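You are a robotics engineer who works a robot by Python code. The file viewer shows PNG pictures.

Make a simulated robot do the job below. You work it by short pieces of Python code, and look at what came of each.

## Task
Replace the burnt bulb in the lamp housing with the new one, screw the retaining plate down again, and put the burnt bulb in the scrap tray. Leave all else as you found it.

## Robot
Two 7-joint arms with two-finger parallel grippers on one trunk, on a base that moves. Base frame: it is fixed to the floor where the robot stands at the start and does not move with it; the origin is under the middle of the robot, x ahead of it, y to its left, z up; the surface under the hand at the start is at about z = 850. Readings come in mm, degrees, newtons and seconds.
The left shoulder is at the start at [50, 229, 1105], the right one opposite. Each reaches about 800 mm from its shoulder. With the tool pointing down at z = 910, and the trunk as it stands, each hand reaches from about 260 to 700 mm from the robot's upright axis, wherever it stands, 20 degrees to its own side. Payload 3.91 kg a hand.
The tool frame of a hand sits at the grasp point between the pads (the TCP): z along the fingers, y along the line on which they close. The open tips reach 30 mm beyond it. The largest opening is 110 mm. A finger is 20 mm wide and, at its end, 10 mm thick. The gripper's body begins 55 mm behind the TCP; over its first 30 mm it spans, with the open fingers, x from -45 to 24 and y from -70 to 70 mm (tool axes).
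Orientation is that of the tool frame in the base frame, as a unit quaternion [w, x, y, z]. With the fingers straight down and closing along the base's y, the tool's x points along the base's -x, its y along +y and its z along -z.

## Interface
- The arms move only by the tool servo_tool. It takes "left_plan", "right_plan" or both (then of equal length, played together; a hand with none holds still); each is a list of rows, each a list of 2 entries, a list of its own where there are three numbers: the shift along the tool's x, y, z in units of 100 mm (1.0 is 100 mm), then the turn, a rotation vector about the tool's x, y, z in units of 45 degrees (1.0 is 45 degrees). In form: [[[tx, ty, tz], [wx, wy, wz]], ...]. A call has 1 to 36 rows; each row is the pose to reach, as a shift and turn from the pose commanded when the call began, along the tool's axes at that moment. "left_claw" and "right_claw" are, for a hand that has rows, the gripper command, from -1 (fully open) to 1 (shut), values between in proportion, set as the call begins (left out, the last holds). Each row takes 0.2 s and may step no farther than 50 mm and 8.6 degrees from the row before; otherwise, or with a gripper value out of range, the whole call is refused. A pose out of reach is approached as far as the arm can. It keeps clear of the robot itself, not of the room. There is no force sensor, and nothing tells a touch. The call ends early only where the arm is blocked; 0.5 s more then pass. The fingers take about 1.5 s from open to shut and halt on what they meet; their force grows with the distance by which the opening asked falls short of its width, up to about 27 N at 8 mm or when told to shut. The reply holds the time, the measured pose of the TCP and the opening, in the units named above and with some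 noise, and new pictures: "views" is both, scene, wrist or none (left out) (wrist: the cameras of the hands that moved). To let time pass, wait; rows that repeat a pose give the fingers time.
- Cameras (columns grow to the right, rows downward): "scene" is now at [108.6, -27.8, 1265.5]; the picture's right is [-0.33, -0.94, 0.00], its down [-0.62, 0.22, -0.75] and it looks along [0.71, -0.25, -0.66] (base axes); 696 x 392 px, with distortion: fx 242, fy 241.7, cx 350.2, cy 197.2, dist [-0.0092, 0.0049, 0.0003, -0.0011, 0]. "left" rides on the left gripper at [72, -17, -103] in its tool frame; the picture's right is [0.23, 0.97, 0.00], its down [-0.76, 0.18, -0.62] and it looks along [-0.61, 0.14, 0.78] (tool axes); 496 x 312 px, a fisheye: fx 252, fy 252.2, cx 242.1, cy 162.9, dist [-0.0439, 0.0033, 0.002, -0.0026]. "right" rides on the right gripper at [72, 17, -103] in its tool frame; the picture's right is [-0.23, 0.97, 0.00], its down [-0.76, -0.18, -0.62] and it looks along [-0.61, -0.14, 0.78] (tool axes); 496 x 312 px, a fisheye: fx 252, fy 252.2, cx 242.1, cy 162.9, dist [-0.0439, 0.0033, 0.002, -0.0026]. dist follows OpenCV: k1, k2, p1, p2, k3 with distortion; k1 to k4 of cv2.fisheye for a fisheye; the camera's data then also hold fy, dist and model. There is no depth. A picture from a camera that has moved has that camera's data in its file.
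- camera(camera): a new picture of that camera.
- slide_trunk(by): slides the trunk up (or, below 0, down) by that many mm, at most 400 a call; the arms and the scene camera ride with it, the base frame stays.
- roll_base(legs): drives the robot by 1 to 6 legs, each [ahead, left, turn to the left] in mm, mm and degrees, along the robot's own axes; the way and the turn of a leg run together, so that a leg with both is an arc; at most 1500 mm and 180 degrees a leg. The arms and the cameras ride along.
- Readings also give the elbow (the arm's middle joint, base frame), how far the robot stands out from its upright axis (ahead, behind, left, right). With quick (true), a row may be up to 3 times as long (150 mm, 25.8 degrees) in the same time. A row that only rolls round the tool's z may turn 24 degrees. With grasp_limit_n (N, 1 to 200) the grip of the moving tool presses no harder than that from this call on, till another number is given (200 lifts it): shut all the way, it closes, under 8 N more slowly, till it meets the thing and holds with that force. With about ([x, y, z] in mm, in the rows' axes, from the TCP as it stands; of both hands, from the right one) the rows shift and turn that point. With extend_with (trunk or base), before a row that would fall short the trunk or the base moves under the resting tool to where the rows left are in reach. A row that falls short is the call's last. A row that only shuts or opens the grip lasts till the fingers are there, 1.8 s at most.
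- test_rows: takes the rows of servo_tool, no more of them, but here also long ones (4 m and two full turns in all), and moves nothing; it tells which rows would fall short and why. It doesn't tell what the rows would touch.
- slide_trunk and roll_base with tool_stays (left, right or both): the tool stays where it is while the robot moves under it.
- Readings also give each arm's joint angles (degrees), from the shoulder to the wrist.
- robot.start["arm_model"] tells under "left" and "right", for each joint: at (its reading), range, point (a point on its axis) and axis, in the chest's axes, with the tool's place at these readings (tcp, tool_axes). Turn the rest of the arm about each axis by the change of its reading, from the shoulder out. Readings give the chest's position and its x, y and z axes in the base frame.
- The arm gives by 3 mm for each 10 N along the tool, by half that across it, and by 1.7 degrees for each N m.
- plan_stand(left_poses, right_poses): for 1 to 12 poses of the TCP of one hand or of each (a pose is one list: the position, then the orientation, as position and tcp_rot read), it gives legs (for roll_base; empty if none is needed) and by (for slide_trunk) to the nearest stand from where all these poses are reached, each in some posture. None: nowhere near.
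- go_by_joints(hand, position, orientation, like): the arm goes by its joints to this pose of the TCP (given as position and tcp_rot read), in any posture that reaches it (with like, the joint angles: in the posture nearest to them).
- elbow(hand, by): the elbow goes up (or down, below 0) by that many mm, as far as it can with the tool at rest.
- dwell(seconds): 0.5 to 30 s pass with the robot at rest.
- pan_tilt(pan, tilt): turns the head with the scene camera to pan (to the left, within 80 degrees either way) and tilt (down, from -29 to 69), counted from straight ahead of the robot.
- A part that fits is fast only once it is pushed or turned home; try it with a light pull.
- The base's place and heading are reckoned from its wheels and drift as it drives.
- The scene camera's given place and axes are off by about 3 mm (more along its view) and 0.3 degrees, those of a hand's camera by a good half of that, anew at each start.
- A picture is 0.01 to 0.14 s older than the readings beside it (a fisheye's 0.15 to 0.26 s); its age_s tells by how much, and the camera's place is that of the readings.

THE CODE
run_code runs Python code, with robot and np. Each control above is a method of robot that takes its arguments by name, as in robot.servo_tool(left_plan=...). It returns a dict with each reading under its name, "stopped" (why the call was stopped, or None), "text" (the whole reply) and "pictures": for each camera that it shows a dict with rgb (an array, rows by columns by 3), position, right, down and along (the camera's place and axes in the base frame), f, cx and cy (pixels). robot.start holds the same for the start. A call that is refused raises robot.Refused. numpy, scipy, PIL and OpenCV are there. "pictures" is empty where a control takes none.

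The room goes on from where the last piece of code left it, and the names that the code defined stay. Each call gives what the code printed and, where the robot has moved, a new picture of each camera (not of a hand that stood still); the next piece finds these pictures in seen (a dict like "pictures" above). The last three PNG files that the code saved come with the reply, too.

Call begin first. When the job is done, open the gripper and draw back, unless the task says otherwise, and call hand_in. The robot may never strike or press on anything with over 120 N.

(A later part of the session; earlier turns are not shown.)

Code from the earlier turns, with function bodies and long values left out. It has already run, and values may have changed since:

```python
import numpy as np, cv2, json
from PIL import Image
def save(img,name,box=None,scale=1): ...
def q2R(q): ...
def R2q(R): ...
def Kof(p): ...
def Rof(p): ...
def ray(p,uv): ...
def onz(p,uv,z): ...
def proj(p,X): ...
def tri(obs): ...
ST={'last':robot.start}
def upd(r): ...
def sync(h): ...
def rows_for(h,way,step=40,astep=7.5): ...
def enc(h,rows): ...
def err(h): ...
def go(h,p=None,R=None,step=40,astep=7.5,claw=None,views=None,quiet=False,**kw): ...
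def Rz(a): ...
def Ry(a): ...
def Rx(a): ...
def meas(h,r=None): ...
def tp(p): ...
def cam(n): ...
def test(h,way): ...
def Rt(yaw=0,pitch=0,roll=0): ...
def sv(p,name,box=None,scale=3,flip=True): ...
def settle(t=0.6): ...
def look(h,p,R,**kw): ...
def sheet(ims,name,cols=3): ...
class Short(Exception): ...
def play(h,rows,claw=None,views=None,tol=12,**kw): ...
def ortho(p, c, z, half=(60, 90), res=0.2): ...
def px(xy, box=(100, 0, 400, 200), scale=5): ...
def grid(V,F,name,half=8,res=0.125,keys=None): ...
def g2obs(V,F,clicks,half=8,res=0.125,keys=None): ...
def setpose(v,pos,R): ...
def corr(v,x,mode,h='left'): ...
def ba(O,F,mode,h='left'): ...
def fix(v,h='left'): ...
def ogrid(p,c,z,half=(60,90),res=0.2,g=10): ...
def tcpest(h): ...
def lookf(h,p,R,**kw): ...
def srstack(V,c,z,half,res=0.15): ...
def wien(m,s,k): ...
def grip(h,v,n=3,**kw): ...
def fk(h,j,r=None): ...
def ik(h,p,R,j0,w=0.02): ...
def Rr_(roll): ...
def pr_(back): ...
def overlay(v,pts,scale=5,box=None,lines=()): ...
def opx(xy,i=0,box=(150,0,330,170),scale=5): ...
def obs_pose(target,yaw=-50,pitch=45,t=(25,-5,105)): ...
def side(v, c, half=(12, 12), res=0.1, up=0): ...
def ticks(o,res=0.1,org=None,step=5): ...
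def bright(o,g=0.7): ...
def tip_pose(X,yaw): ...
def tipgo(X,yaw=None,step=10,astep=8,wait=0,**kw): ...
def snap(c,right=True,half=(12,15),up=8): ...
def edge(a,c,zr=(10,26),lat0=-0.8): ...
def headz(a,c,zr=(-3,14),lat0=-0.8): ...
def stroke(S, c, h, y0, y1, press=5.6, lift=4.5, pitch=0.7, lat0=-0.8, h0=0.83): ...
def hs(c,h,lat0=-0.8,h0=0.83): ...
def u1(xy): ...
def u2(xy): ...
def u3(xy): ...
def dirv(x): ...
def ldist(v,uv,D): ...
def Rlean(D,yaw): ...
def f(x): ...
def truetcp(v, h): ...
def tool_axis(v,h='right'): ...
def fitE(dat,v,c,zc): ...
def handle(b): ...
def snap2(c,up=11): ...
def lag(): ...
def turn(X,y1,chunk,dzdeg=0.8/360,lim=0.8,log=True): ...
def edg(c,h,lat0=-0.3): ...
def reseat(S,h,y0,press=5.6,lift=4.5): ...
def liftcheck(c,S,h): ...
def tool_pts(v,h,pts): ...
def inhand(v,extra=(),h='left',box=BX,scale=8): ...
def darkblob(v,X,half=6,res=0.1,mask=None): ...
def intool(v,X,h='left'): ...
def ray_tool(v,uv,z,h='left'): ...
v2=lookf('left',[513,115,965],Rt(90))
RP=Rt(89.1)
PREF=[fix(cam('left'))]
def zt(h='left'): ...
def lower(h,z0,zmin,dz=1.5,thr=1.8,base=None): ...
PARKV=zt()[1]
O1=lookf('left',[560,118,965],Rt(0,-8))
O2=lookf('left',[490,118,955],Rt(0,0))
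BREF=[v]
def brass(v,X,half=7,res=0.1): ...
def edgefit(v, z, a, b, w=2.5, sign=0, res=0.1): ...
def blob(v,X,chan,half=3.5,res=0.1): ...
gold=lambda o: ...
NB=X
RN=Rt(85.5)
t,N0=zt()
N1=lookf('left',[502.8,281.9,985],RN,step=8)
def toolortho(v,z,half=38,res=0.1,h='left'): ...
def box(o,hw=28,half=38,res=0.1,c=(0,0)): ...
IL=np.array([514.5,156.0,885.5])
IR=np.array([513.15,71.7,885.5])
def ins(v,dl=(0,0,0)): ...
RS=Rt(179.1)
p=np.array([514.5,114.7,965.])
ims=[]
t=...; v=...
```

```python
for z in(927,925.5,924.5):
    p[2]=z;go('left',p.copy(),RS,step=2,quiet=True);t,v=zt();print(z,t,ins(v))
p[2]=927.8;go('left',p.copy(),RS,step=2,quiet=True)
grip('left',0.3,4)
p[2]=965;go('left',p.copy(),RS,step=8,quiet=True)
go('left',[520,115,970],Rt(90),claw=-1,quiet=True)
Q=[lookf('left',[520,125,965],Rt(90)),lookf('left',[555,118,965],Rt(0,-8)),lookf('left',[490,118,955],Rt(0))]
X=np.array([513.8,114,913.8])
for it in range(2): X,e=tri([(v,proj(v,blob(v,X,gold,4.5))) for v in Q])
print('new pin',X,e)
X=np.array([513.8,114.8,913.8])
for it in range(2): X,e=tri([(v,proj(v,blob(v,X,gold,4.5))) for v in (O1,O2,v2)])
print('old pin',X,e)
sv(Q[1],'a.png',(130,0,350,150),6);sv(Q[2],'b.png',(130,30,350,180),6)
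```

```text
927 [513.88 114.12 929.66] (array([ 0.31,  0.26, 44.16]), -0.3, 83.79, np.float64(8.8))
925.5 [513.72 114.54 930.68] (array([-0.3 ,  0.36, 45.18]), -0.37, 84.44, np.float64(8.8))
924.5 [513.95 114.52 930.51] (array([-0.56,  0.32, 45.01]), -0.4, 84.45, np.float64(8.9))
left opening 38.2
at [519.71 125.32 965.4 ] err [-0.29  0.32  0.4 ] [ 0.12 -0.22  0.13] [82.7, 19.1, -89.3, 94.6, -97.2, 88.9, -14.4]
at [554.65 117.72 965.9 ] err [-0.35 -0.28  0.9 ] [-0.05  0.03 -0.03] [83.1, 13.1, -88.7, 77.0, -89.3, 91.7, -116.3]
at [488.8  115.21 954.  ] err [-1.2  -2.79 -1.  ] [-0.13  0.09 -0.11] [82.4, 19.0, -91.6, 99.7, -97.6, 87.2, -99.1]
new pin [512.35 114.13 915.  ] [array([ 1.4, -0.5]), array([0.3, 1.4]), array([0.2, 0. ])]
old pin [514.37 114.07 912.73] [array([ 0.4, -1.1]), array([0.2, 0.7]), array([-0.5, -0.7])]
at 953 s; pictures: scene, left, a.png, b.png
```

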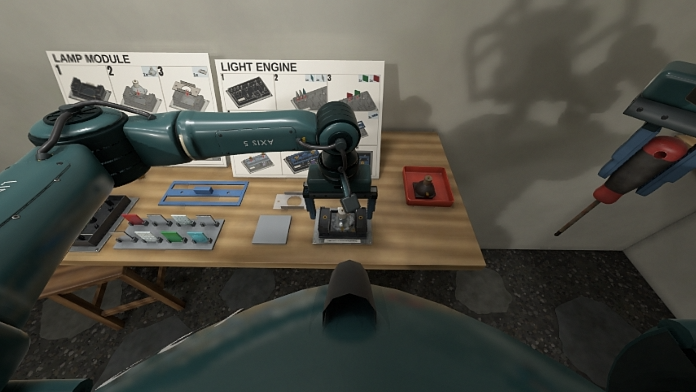

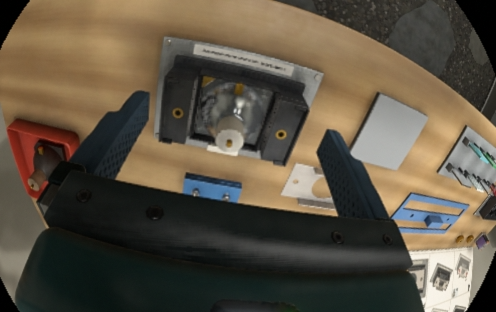

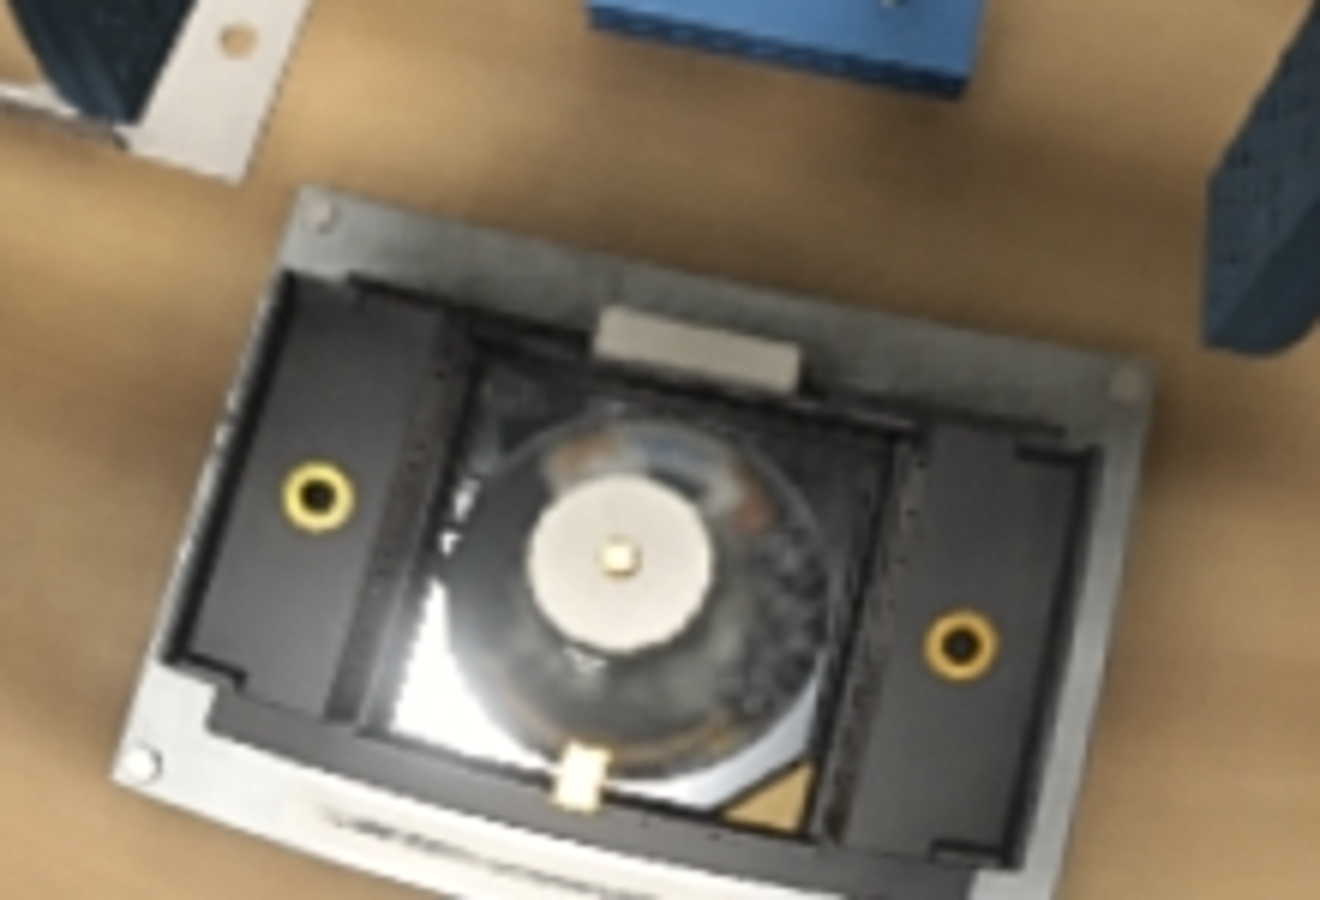

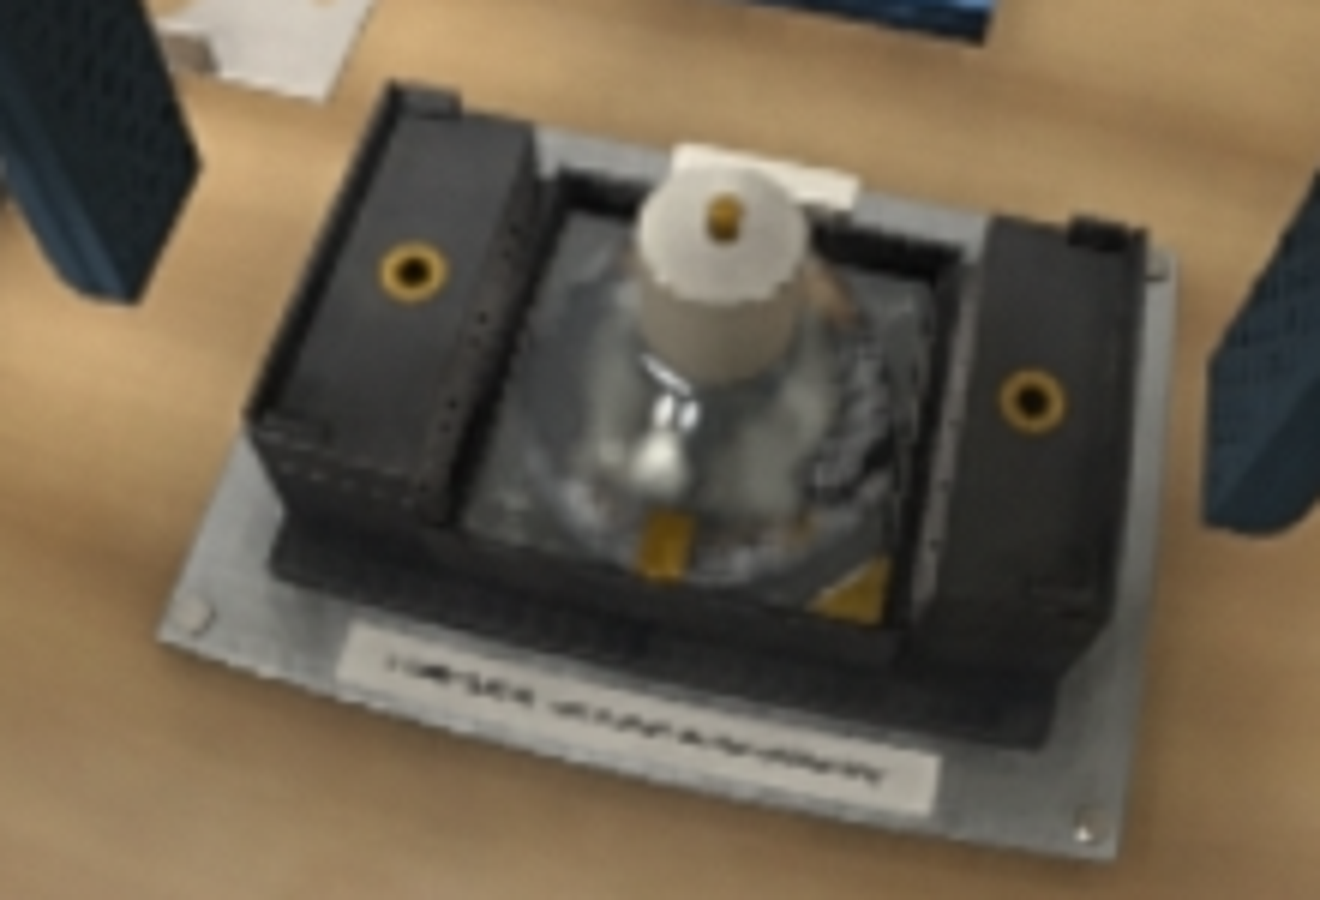

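```python
go('left',[560,200,975],Rt(45),step=25,quiet=True)
go('left',[590,245.6,950],RP,step=20,claw=-0.2,quiet=True);grip('left',-0.2,3)
def phole(v,X,half=6):
    return blob(v,X,gold,half)
t=truetcp(PARKV,'left')[0];print(t)
PH=[np.array([591.4,287.2,852.]),np.array([590.1,203.2,852.])]
def plate_in(v):
    a=intool(v,phole(v,PH[0]));b=intool(v,phole(v,PH[1]));d=a-b
    return (a+b)/2,round(float((np.degrees(np.arctan2(d[1],d[0]))+90)%180-90),2),round(float(np.linalg.norm(d)),2)
print('ref',plate_in(PARKV))
for z in(915,892):
    v=lookf('left',[590,245.6,z],RP,step=8);print(truetcp(v,'left')[0],plate_in(v))
sheet([bright(overlay(w,[],3.5,(120,10,360,200)),0.9) for w in(PARKV,v)],'a.png',2)
```

```text
left opening 66.3
[589.61 246.58 882.76]
ref (array([ 0.06,  0.01, 30.76]), -0.03, 84.08)
at [589.38 245.54 916.1 ] err [-0.62 -0.06  1.1 ] [0.   0.   0.11] [77.3, 31.3, -89.3, 84.0, -100.2, 83.1, -37.7]
[589.19 245.33 917.67] (array([-0.2 , -0.5 , 65.67]), 0.18, 83.5)
at [590.41 246.78 892.7 ] err [0.41 1.18 0.7 ] [0.   0.   0.11] [75.3, 30.7, -90.1, 82.3, -101.6, 80.8, -38.4]
[590.7  246.09 893.96] (array([ 1.29, -0.15, 41.96]), 0.18, 82.74)
at 961 s; pictures: scene, left, a.png
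```

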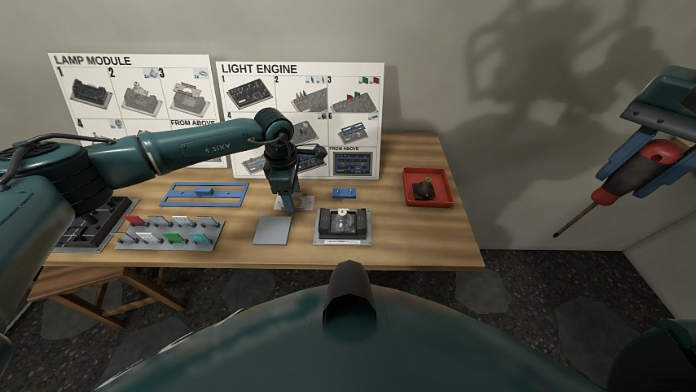

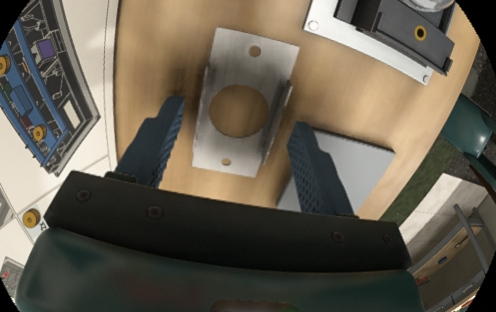

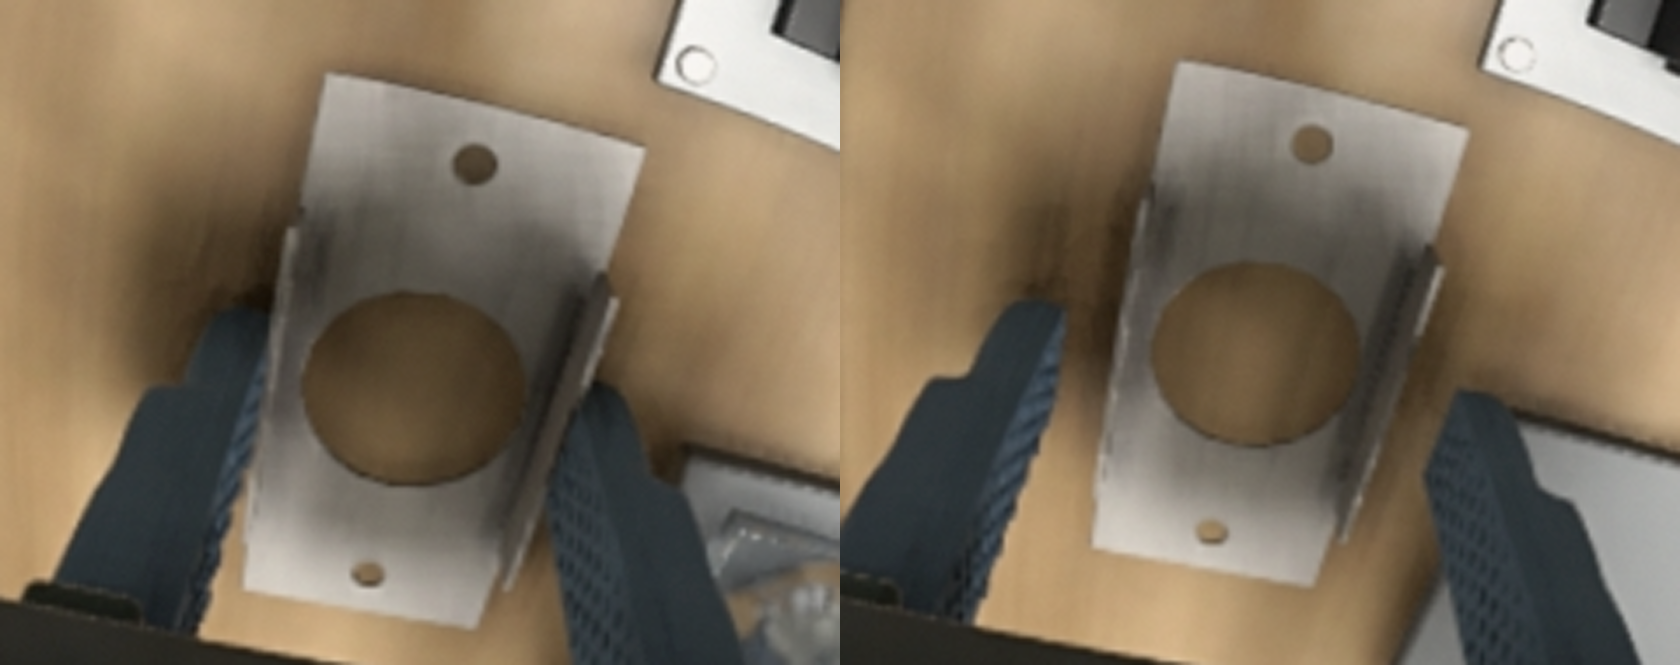

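```python
def rel(v,A,B,L=84.0):
    a=intool(v,A);b=intool(v,B);c=intool(v,v['position']);s=L/np.linalg.norm(a-b);m=c+((a+b)/2-c)*s;d=a-b
    return m,round(float((np.degrees(np.arctan2(d[1],d[0]))+45)%90-45),2)
def plate_in(v): return rel(v,phole(v,PH[0]),phole(v,PH[1]))
print('ref',plate_in(PARKV),plate_in(v))
for z in(884,881.5):
    v=lookf('left',[590,245.6,z],RP,step=3);print(truetcp(v,'left')[0],plate_in(v))
```

```text
ref (array([ 0.13, -0.  , 30.63]), -0.03) (array([ 0.18,  0.07, 44.15]), 0.18)
at [588.49 246.49 884.5 ] err [-1.51  0.89  0.5 ] [0.   0.   0.11] [74.4, 30.5, -90.5, 81.8, -102.2, 79.9, -38.5]
[589.32 245.91 885.61] (array([ 0.66, -0.65, 34.93]), 0.22)
at [589.74 246.85 881.6 ] err [-0.26  1.25  0.1 ] [0.   0.   0.11] [74.2, 30.4, -90.6, 81.5, -102.3, 79.6, -38.6]
[589.88 245.96 882.9 ] (array([ 0.54, -0.55, 32.68]), 0.23)
at 963 s; pictures: scene, left
```

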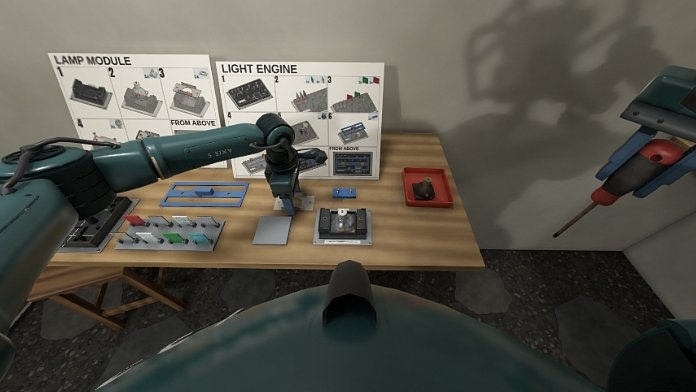

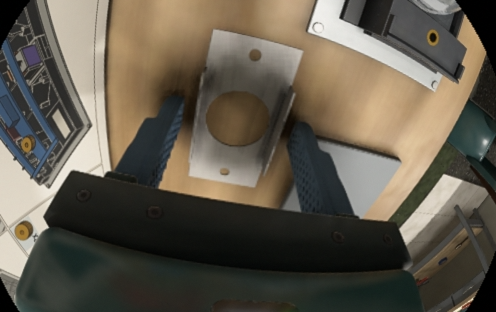

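```python
go('left',[590.4,245.2,880.3],RP,step=2,quiet=True)
grip('left',1,8,grasp_limit_n=200);t,v=zt();PIN=plate_in(v);print(t,PIN)
go('left',[590.4,245.2,975],RP,step=10,quiet=True)
go('left',[513.8,113.8,975],RP,step=20,quiet=True)
def basepose(v,dl=(0,0)):
    z=853;d=np.array(dl)
    r=edgefit(v,z,d+(470,46),d+(555,44.5),3);f=edgefit(v,z,d+(461.5,50),d+(462,85),3);b=edgefit(v,z,d+(562.8,48),d+(563.5,85),3)
    def line(e,ax): a=np.radians(e[0]);t=np.array([np.cos(a),np.sin(a)]) if ax==0 else np.array([-np.sin(a),np.cos(a)]);return e[1],t
    def X(l1,l2): s=np.linalg.solve(np.stack([l1[1],-l2[1]],1),l2[0]-l1[0]);return np.r_[l1[0]+l1[1]*s[0],z]
    A=X(line(r,0),line((r[0],f[1]),1));B=X(line(r,0),line((r[0],b[1]),1))
    m,ang=rel(v,A,B,101.5);return m,ang,(r[2],f[2],b[2]),round(float(np.linalg.norm(A-B)),1)
for w in PREF: print('ref',basepose(w,(0.4,1.0)))
for z in(958,935):
    v=lookf('left',[513.8,113.8,z],RP,step=6);print(truetcp(v,'left')[0],basepose(v))
sheet([bright(overlay(w,[],3.5,(130,0,350,200)),0.9) for w in(PREF[3],v)],'a.png',2)
```

```text
left opening 49.2
[590.07 244.92 882.17] (array([-0.75, -0.01, 31.53]), 0.14)
ref (array([69.08, -0.45, 63.11]), -1.38, (np.float64(0.7), np.float64(0.45), np.float64(0.08)), 102.0)
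ref (array([69.36, -0.94, 64.85]), -0.57, (np.float64(0.57), np.float64(0.45), np.float64(0.09)), 102.0)
ref (array([68.67, -1.17, 69.13]), -1.26, (np.float64(0.66), np.float64(0.45), np.float64(0.1)), 102.1)
ref (array([69.86, -0.71, 75.22]), -0.71, (np.float64(0.64), np.float64(0.43), np.float64(0.22)), 102.4)
ref (array([ 69.82,  -0.57, 105.82]), -0.59, (np.float64(0.68), np.float64(0.42), np.float64(0.32)), 101.9)
at [513.75 113.82 961.3 ] err [-0.05  0.02  3.3 ] [0.   0.   0.11] [80.2, 17.2, -88.2, 94.0, -99.4, 89.5, -14.3]
[513.26 113.82 961.21] (array([ 67.94,  -0.77, 110.86]), 0.12, (np.float64(0.63), np.float64(0.54), np.float64(0.24)), 100.3)
at [513.29 114.18 935.9 ] err [-0.51  0.38  0.9 ] [0.   0.   0.11] [78.1, 17.1, -89.8, 93.0, -101.6, 87.3, -14.8]
[513.4  113.94 936.58] (array([68.51, -0.38, 82.21]), -0.62, (np.float64(0.62), np.float64(0.37), np.float64(0.14)), 102.3)
at 974 s; pictures: scene, left, a.png
```

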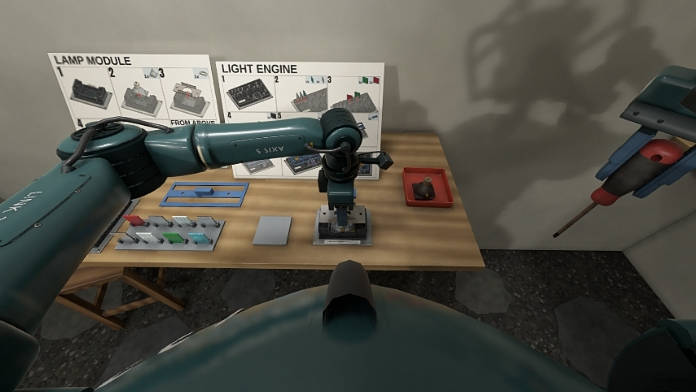

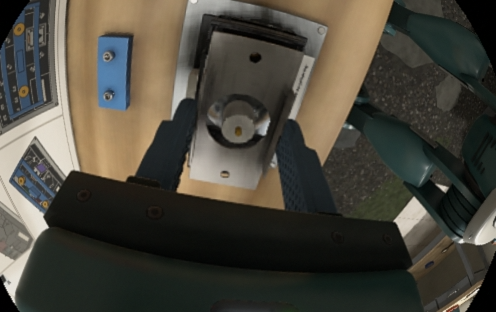

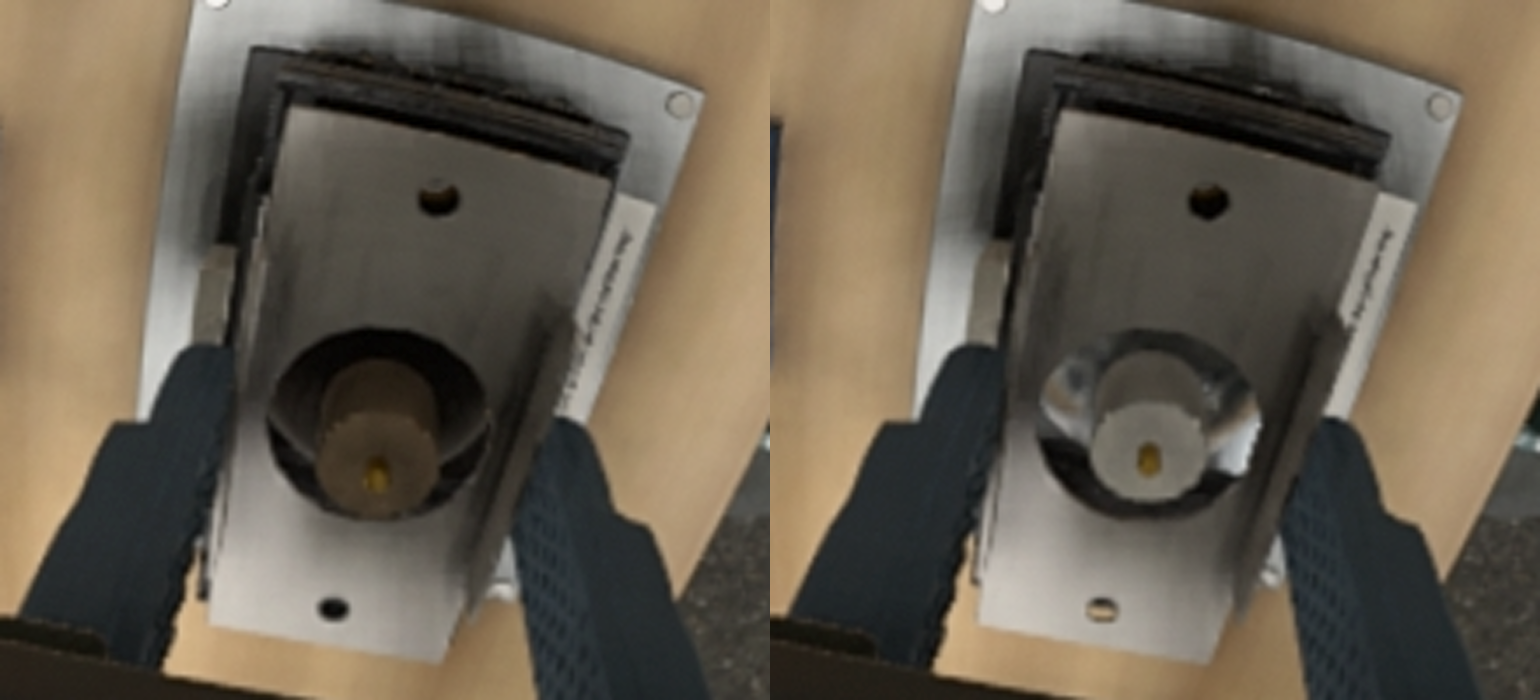

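```python
p=np.array([513.6,113.7,935.]);ims=[]
for z in(927,923,920.5,918.5,916.5,914.5):
    p[2]=z;go('left',p.copy(),RP,step=3,quiet=True);t,v=zt();m=basepose(v);print(z,t,m[0],m[1],m[3])
    ims.append(bright(overlay(v,[],2.2,(130,0,350,200)),0.9))
    if t[2]-z>4: print('stopped');break
sheet(ims,'a.png',3)
sheet([bright(overlay(w,[],3.5,(130,0,350,200)),0.8) for w in(PREF[0],v)],'b.png',2)
```

```text
927 [512.94 113.93 928.79] [68.44 -1.02 74.67] -0.43 102.2
923 [513.3  112.91 924.63] [67.78 -0.34 70.36] -0.28 102.3
920.5 [513.74 112.18 921.99] [67.63 -0.33 68.32] -0.18 102.0
918.5 [514.07 114.01 919.38] [68.53 -0.45 65.89] -0.56 101.9
916.5 [512.85 113.96 918.67] [68.46 -0.61 64.46] -0.41 102.3
914.5 [512.91 113.61 918.25] [68.17 -0.63 64.04] -0.36 102.3
at 981 s; pictures: scene, left, a.png, b.png
```

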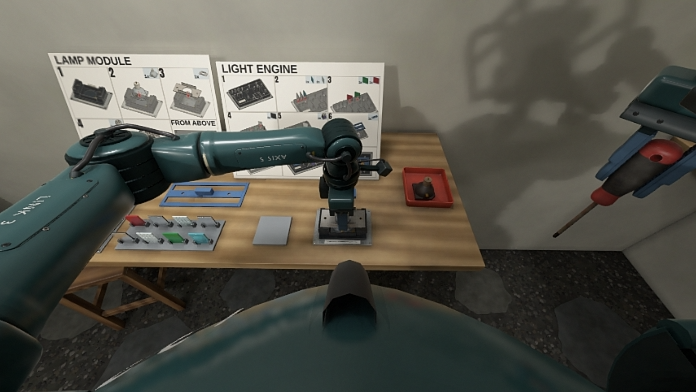

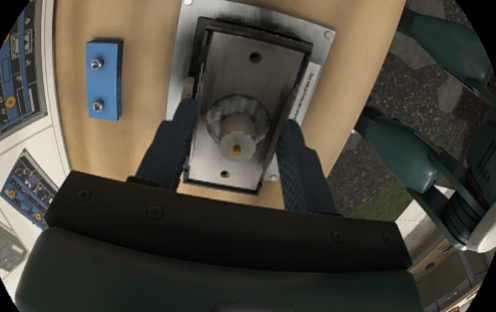

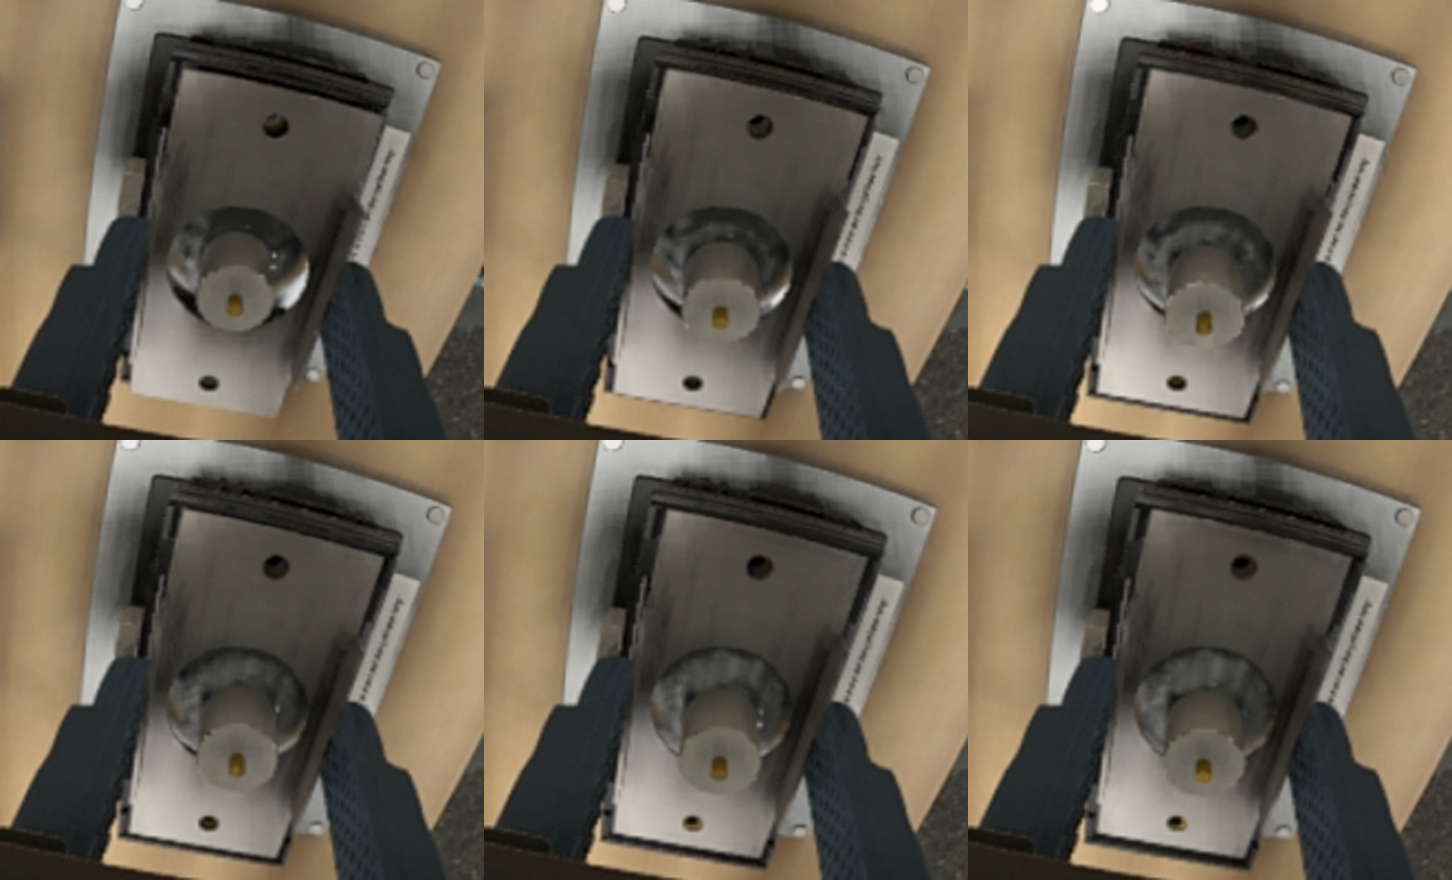

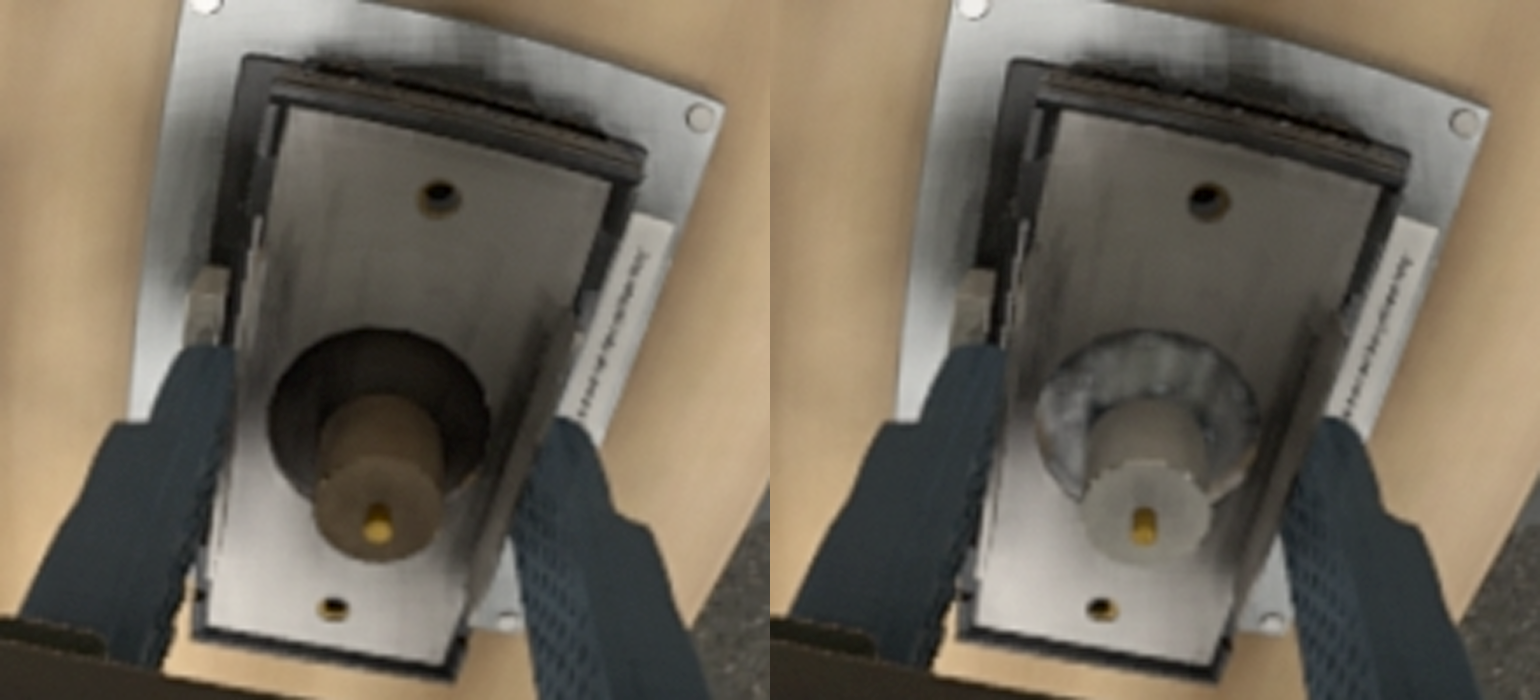

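```python
p[2]=916.2;go('left',p.copy(),RP,step=2,quiet=True)
grip('left',-0.2,4)
p[2]=960;go('left',p.copy(),RP,step=8,quiet=True)
go('left',[540,150,965],Rt(0),claw=-1,quiet=True)
ims=[]
for X,vv in((IL,172),(IR,89)):
    v=lookf('left',[560,vv,950],Rt(0,-10));print(v['position'])
    ims.append(bright(ortho(v,X,886.5,(14,14),0.05)))
sheet(ims,'a.png',2)
```

```text
left opening 66.2
at [558.95 172.45 951.  ] err [-1.05  0.45  1.  ] [-0.18 -0.   -0.17] [81.5, 20.7, -89.8, 79.2, -88.7, 90.8, -121.6]
[ 504.44  157.22 1064.47]
at [559.3   88.29 948.7 ] err [-0.7  -0.71 -1.3 ] [-0.18 -0.   -0.17] [81.4, 6.7, -89.8, 68.3, -88.8, 90.7, -118.7]
[ 505.17   74.22 1063.02]
at 990 s; pictures: scene, left, a.png
```

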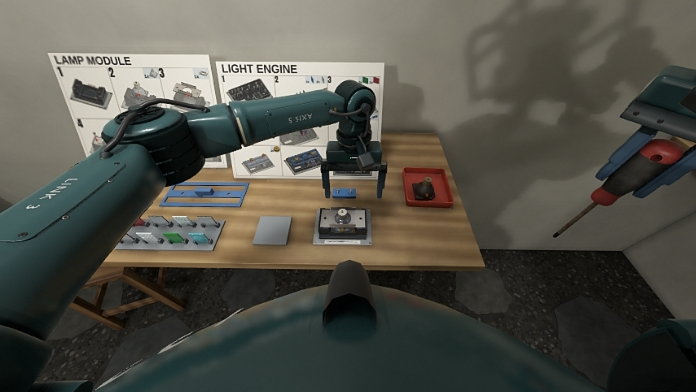

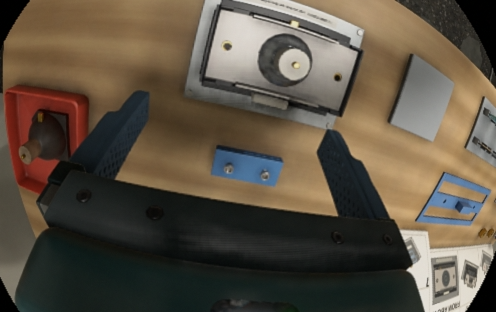

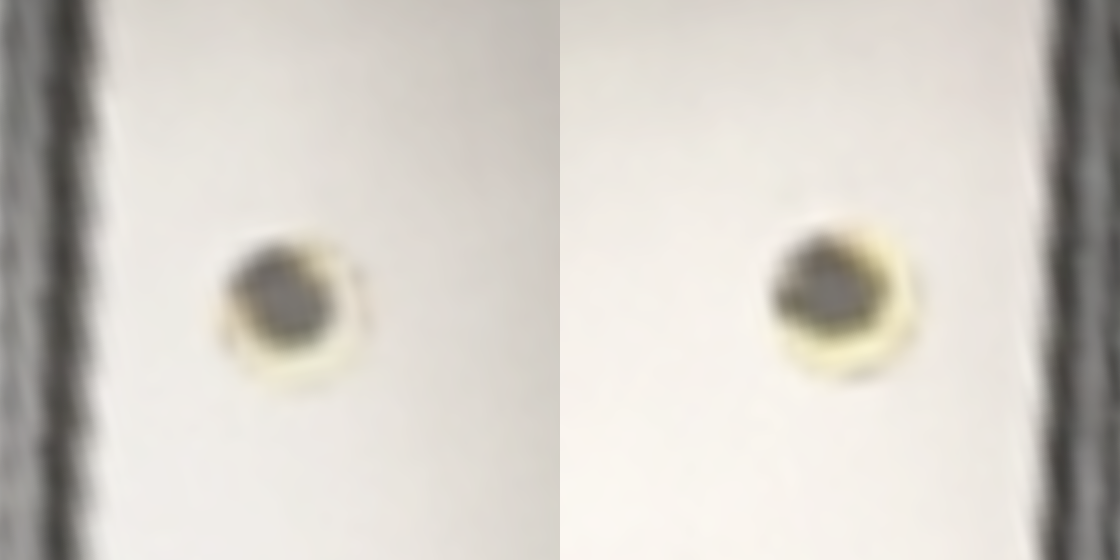

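```python
PLAST=v_ref=None
go('left',[530,113.7,960],Rt(45),claw=-0.2,quiet=True)
go('left',[514.3,113.7,950],RP,quiet=True)
p=np.array([514.3,113.7,917.]);go('left',p.copy(),RP,step=6,quiet=True)
for i in range(3):
    t,v=zt();m=basepose(v);print(t,m)
    e=0.15-m[0][1]
    if abs(e)<0.25: break
    p[0]+=e;go('left',p.copy(),RP,quiet=True)
grip('left',1,6,grasp_limit_n=15);t,v=zt();m0=basepose(v);print('closed',m0)
def corner_px(v):
    return cv2.cvtColor(v['rgb'][5:75,295:350],cv2.COLOR_RGB2GRAY).astype(np.float32)
def shift(v0,v1):
    W=np.eye(2,3,dtype=np.float32);_,W=cv2.findTransformECC(corner_px(v0),corner_px(v1),W,cv2.MOTION_TRANSLATION,(3,100,1e-6),None,3)
    a=ray_tool(v0,(330,35),64);b=ray_tool(v1,(330+W[0,2],35+W[1,2]),64);return (b-a)[:2]
v0=v
for i in range(3):
    s_=shift(v0,v);e=0.65-s_[0];print(s_)
    if abs(e)<0.2: break
    p[1]+=e;go('left',p.copy(),RP,quiet=True);t,v=zt()
print(shift(v0,v))
grip('left',-0.2,4)
p[2]=960;go('left',p.copy(),RP,step=8,quiet=True)
go('left',[540,150,965],Rt(0),claw=-1,quiet=True)
ims=[]
for X,vv in((IL,172),(IR,89)):
    v=lookf('left',[566,vv,950],Rt(0,-10));ims.append(ortho(v,X,886.5,(14,14),0.05))
sheet(ims,'a.png',2)
```

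```text
[514.65 113.64 917.91] (array([68.46,  0.11, 63.62]), -0.49, (np.float64(0.52), np.float64(0.44), np.float64(0.09)), 102.2)
left opening 49.8
closed (array([68.57, -0.08, 63.76]), -0.56, (np.float64(0.54), np.float64(0.47), np.float64(0.08)), 102.1)
[0. 0.]
[ 0.01 -0.04]
[ 0.65 -0.26]
[ 0.65 -0.26]
left opening 65.8
at [565.11 171.65 951.4 ] err [-0.89 -0.35  1.4 ] [-0.14 -0.12  0.07] [82.8, 20.0, -91.3, 77.5, -87.4, 90.1, -122.6]
at [564.56  89.08 950.8 ] err [-1.44  0.08  0.8 ] [-0.14 -0.12  0.07] [82.5, 6.0, -91.0, 66.8, -87.4, 90.1, -119.3]
at 1009 s; pictures: scene, left, a.png
```

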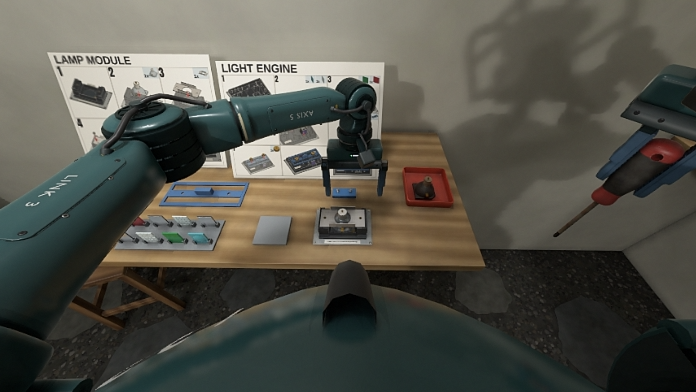

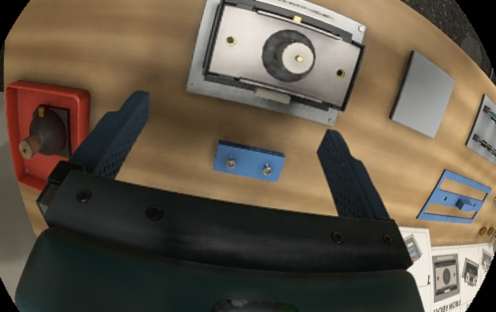

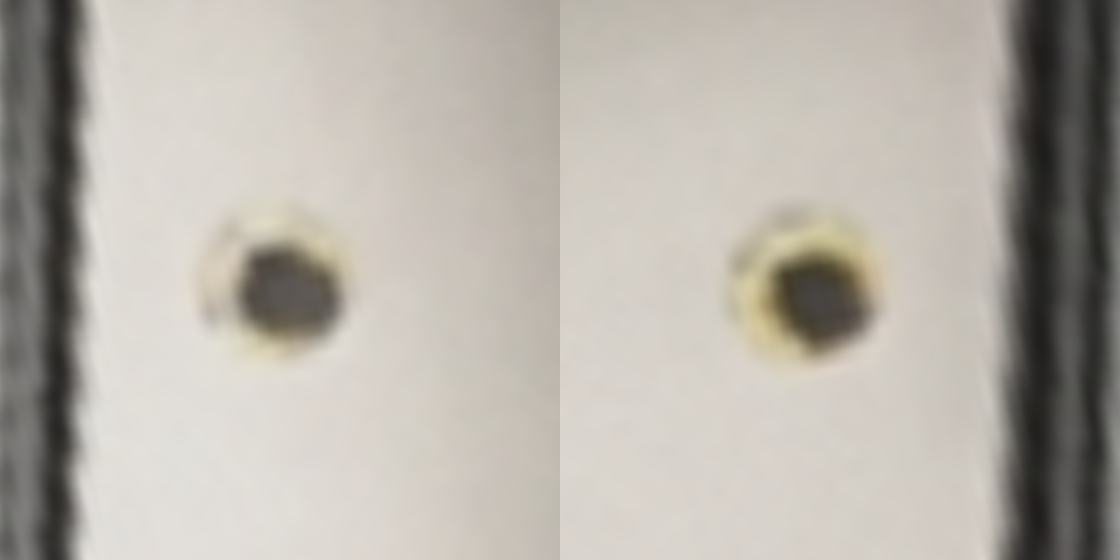

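```python
v=lookf('left',[600,120,960],Rt(0,-20));print(v['position'])
v=lookf('left',[625,128,945],Rt(0,-20));print(v['position'])
ims=[ogrid(v,(618,113),z,(20,36),0.08) for z in(860,864)]
sheet(ims,'a.png',2)
go('left',[618.4,130,930],Rt(0),claw=0.68,step=10,quiet=True);grip('left',0.68,4)
ims=[]
for z in(905,893):
    v=lookf('left',[618.6,130,z],Rt(0),step=5);ims.append(inhand(v));print(truetcp(v,'left')[0])
sheet(ims,'b.png',2)
```

```text
at [597.81 120.43 961.3 ] err [-2.19  0.43  1.3 ] [-0.17 -0.15  0.09] [82.9, 1.4, -89.4, 45.7, -81.4, 99.4, -134.9]
[ 563.76  104.96 1082.55]
at [622.83 128.03 945.6 ] err [-2.17  0.03  0.6 ] [-0.19 -0.02  0.07] [82.0, -4.9, -90.5, 29.4, -82.8, 99.4, -145.1]
[ 589.11  112.77 1067.24]
left opening 51.1
at [618.41 129.59 905.2 ] err [-0.19 -0.41  0.2 ] [-0.11 -0.02  0.12] [80.4, 9.5, -95.3, 63.4, -95.5, 79.5, -125.2]
[618.42 128.89 906.61]
at [617.31 130.56 893.4 ] err [-1.29  0.56  0.4 ] [-0.11 -0.02  0.12] [79.3, 9.2, -95.8, 62.5, -96.1, 78.4, -125.6]
[618.17 129.39 894.67]
at 1018 s; pictures: scene, left, a.png, b.png
```

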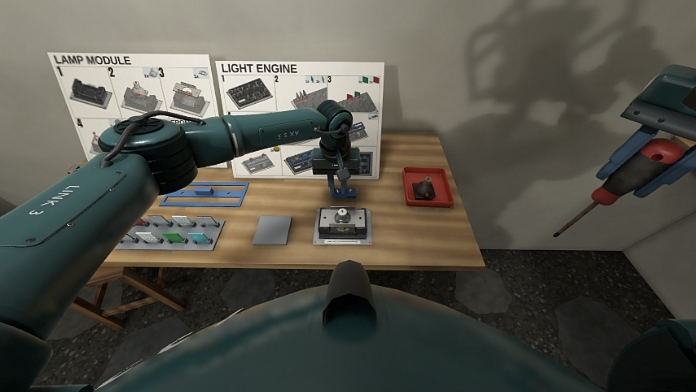

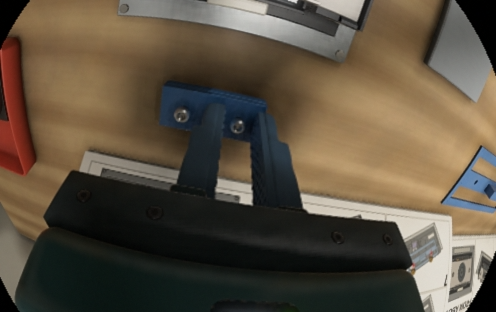

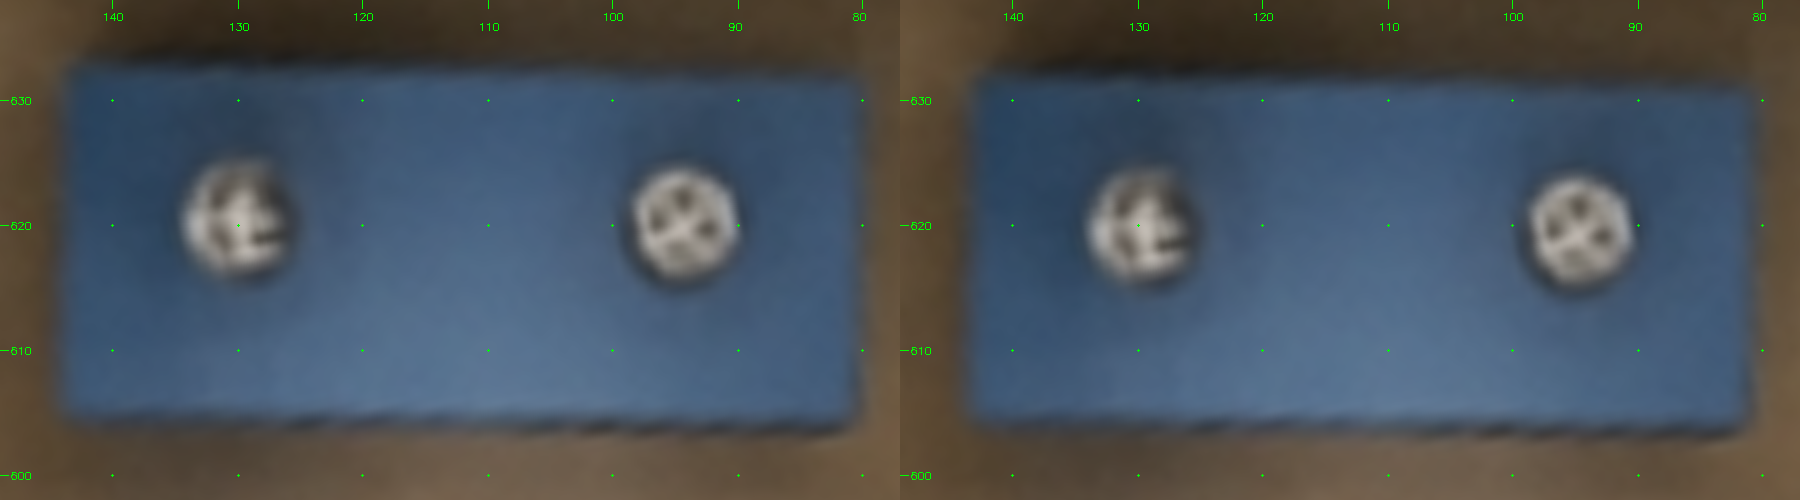

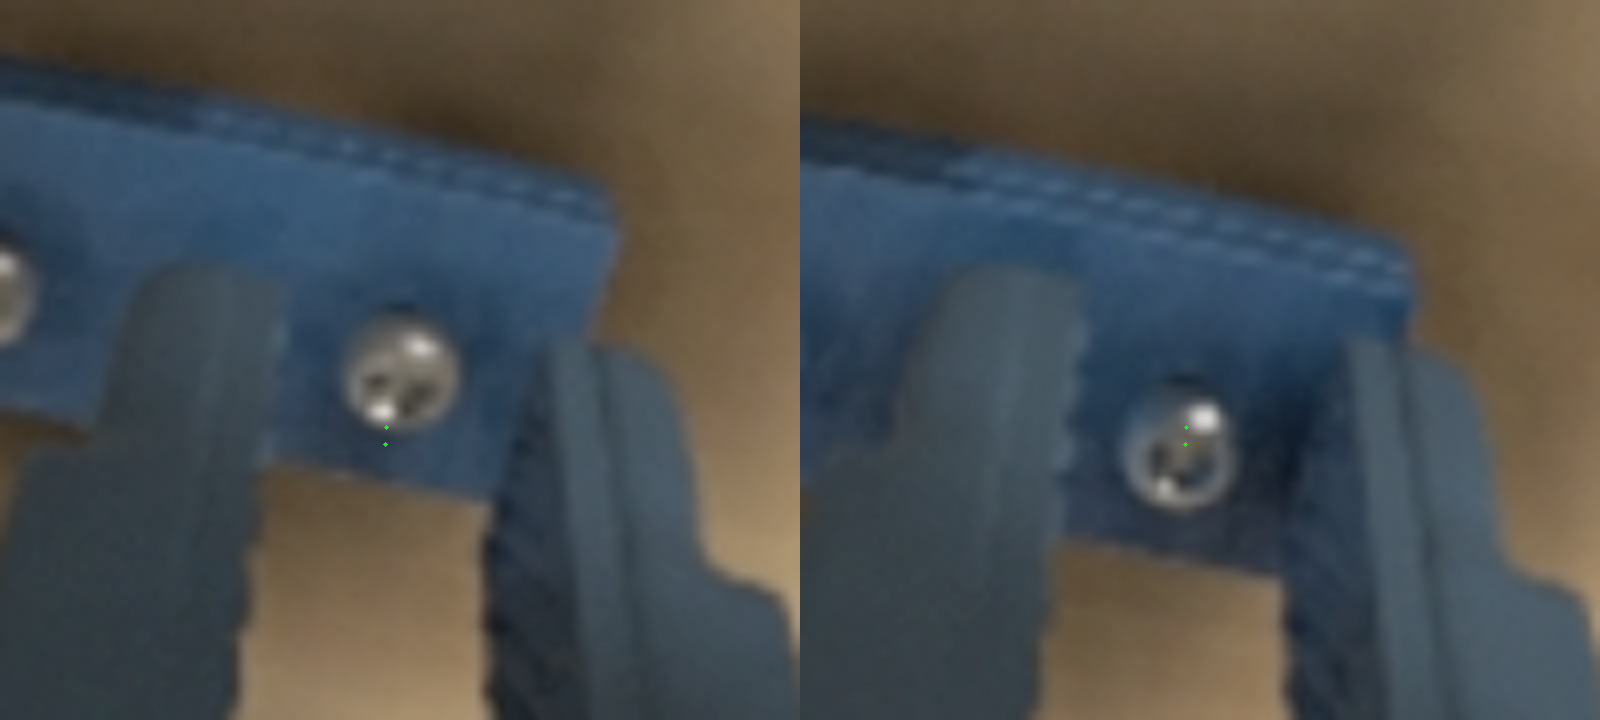

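```python
v=lookf('left',[620.6,129.8,891.6],Rt(0),step=2);print(truetcp(v,'left')[0]);ims=[inhand(v,box=(210,75,270,150))]
grip('left',1,6,grasp_limit_n=22);t,v=zt();ims.append(inhand(v,box=(210,75,270,150)));print(t)
v=lookf('left',[620.6,129.8,915],Rt(0),step=2.5);ims.append(inhand(v,box=(210,75,270,150)))
v=lookf('left',[619,129.8,935],Rt(0),step=5);ims.append(inhand(v,box=(210,75,270,150)));print(ST['last']['left_opening'])
sheet(ims,'a.png',4)
```

```text
at [619.49 128.71 892.1 ] err [-1.11 -1.09  0.5 ] [-0.11 -0.02  0.12] [79.1, 8.9, -95.8, 61.6, -96.0, 78.3, -126.2]
[620.8  128.41 892.83]
left opening 8.1
[620.84 128.44 892.83]
at [620.02 129.87 916.1 ] err [-0.58  0.07  1.1 ] [-0.11 -0.02  0.12] [81.4, 9.6, -94.8, 63.5, -94.9, 80.6, -125.4]
at [618.97 128.94 936.4 ] err [-0.03 -0.86  1.4 ] [-0.11 -0.02  0.12] [83.2, 10.3, -94.0, 65.2, -94.0, 82.3, -124.6]
8.1
at 1027 s; pictures: scene, left, a.png
```

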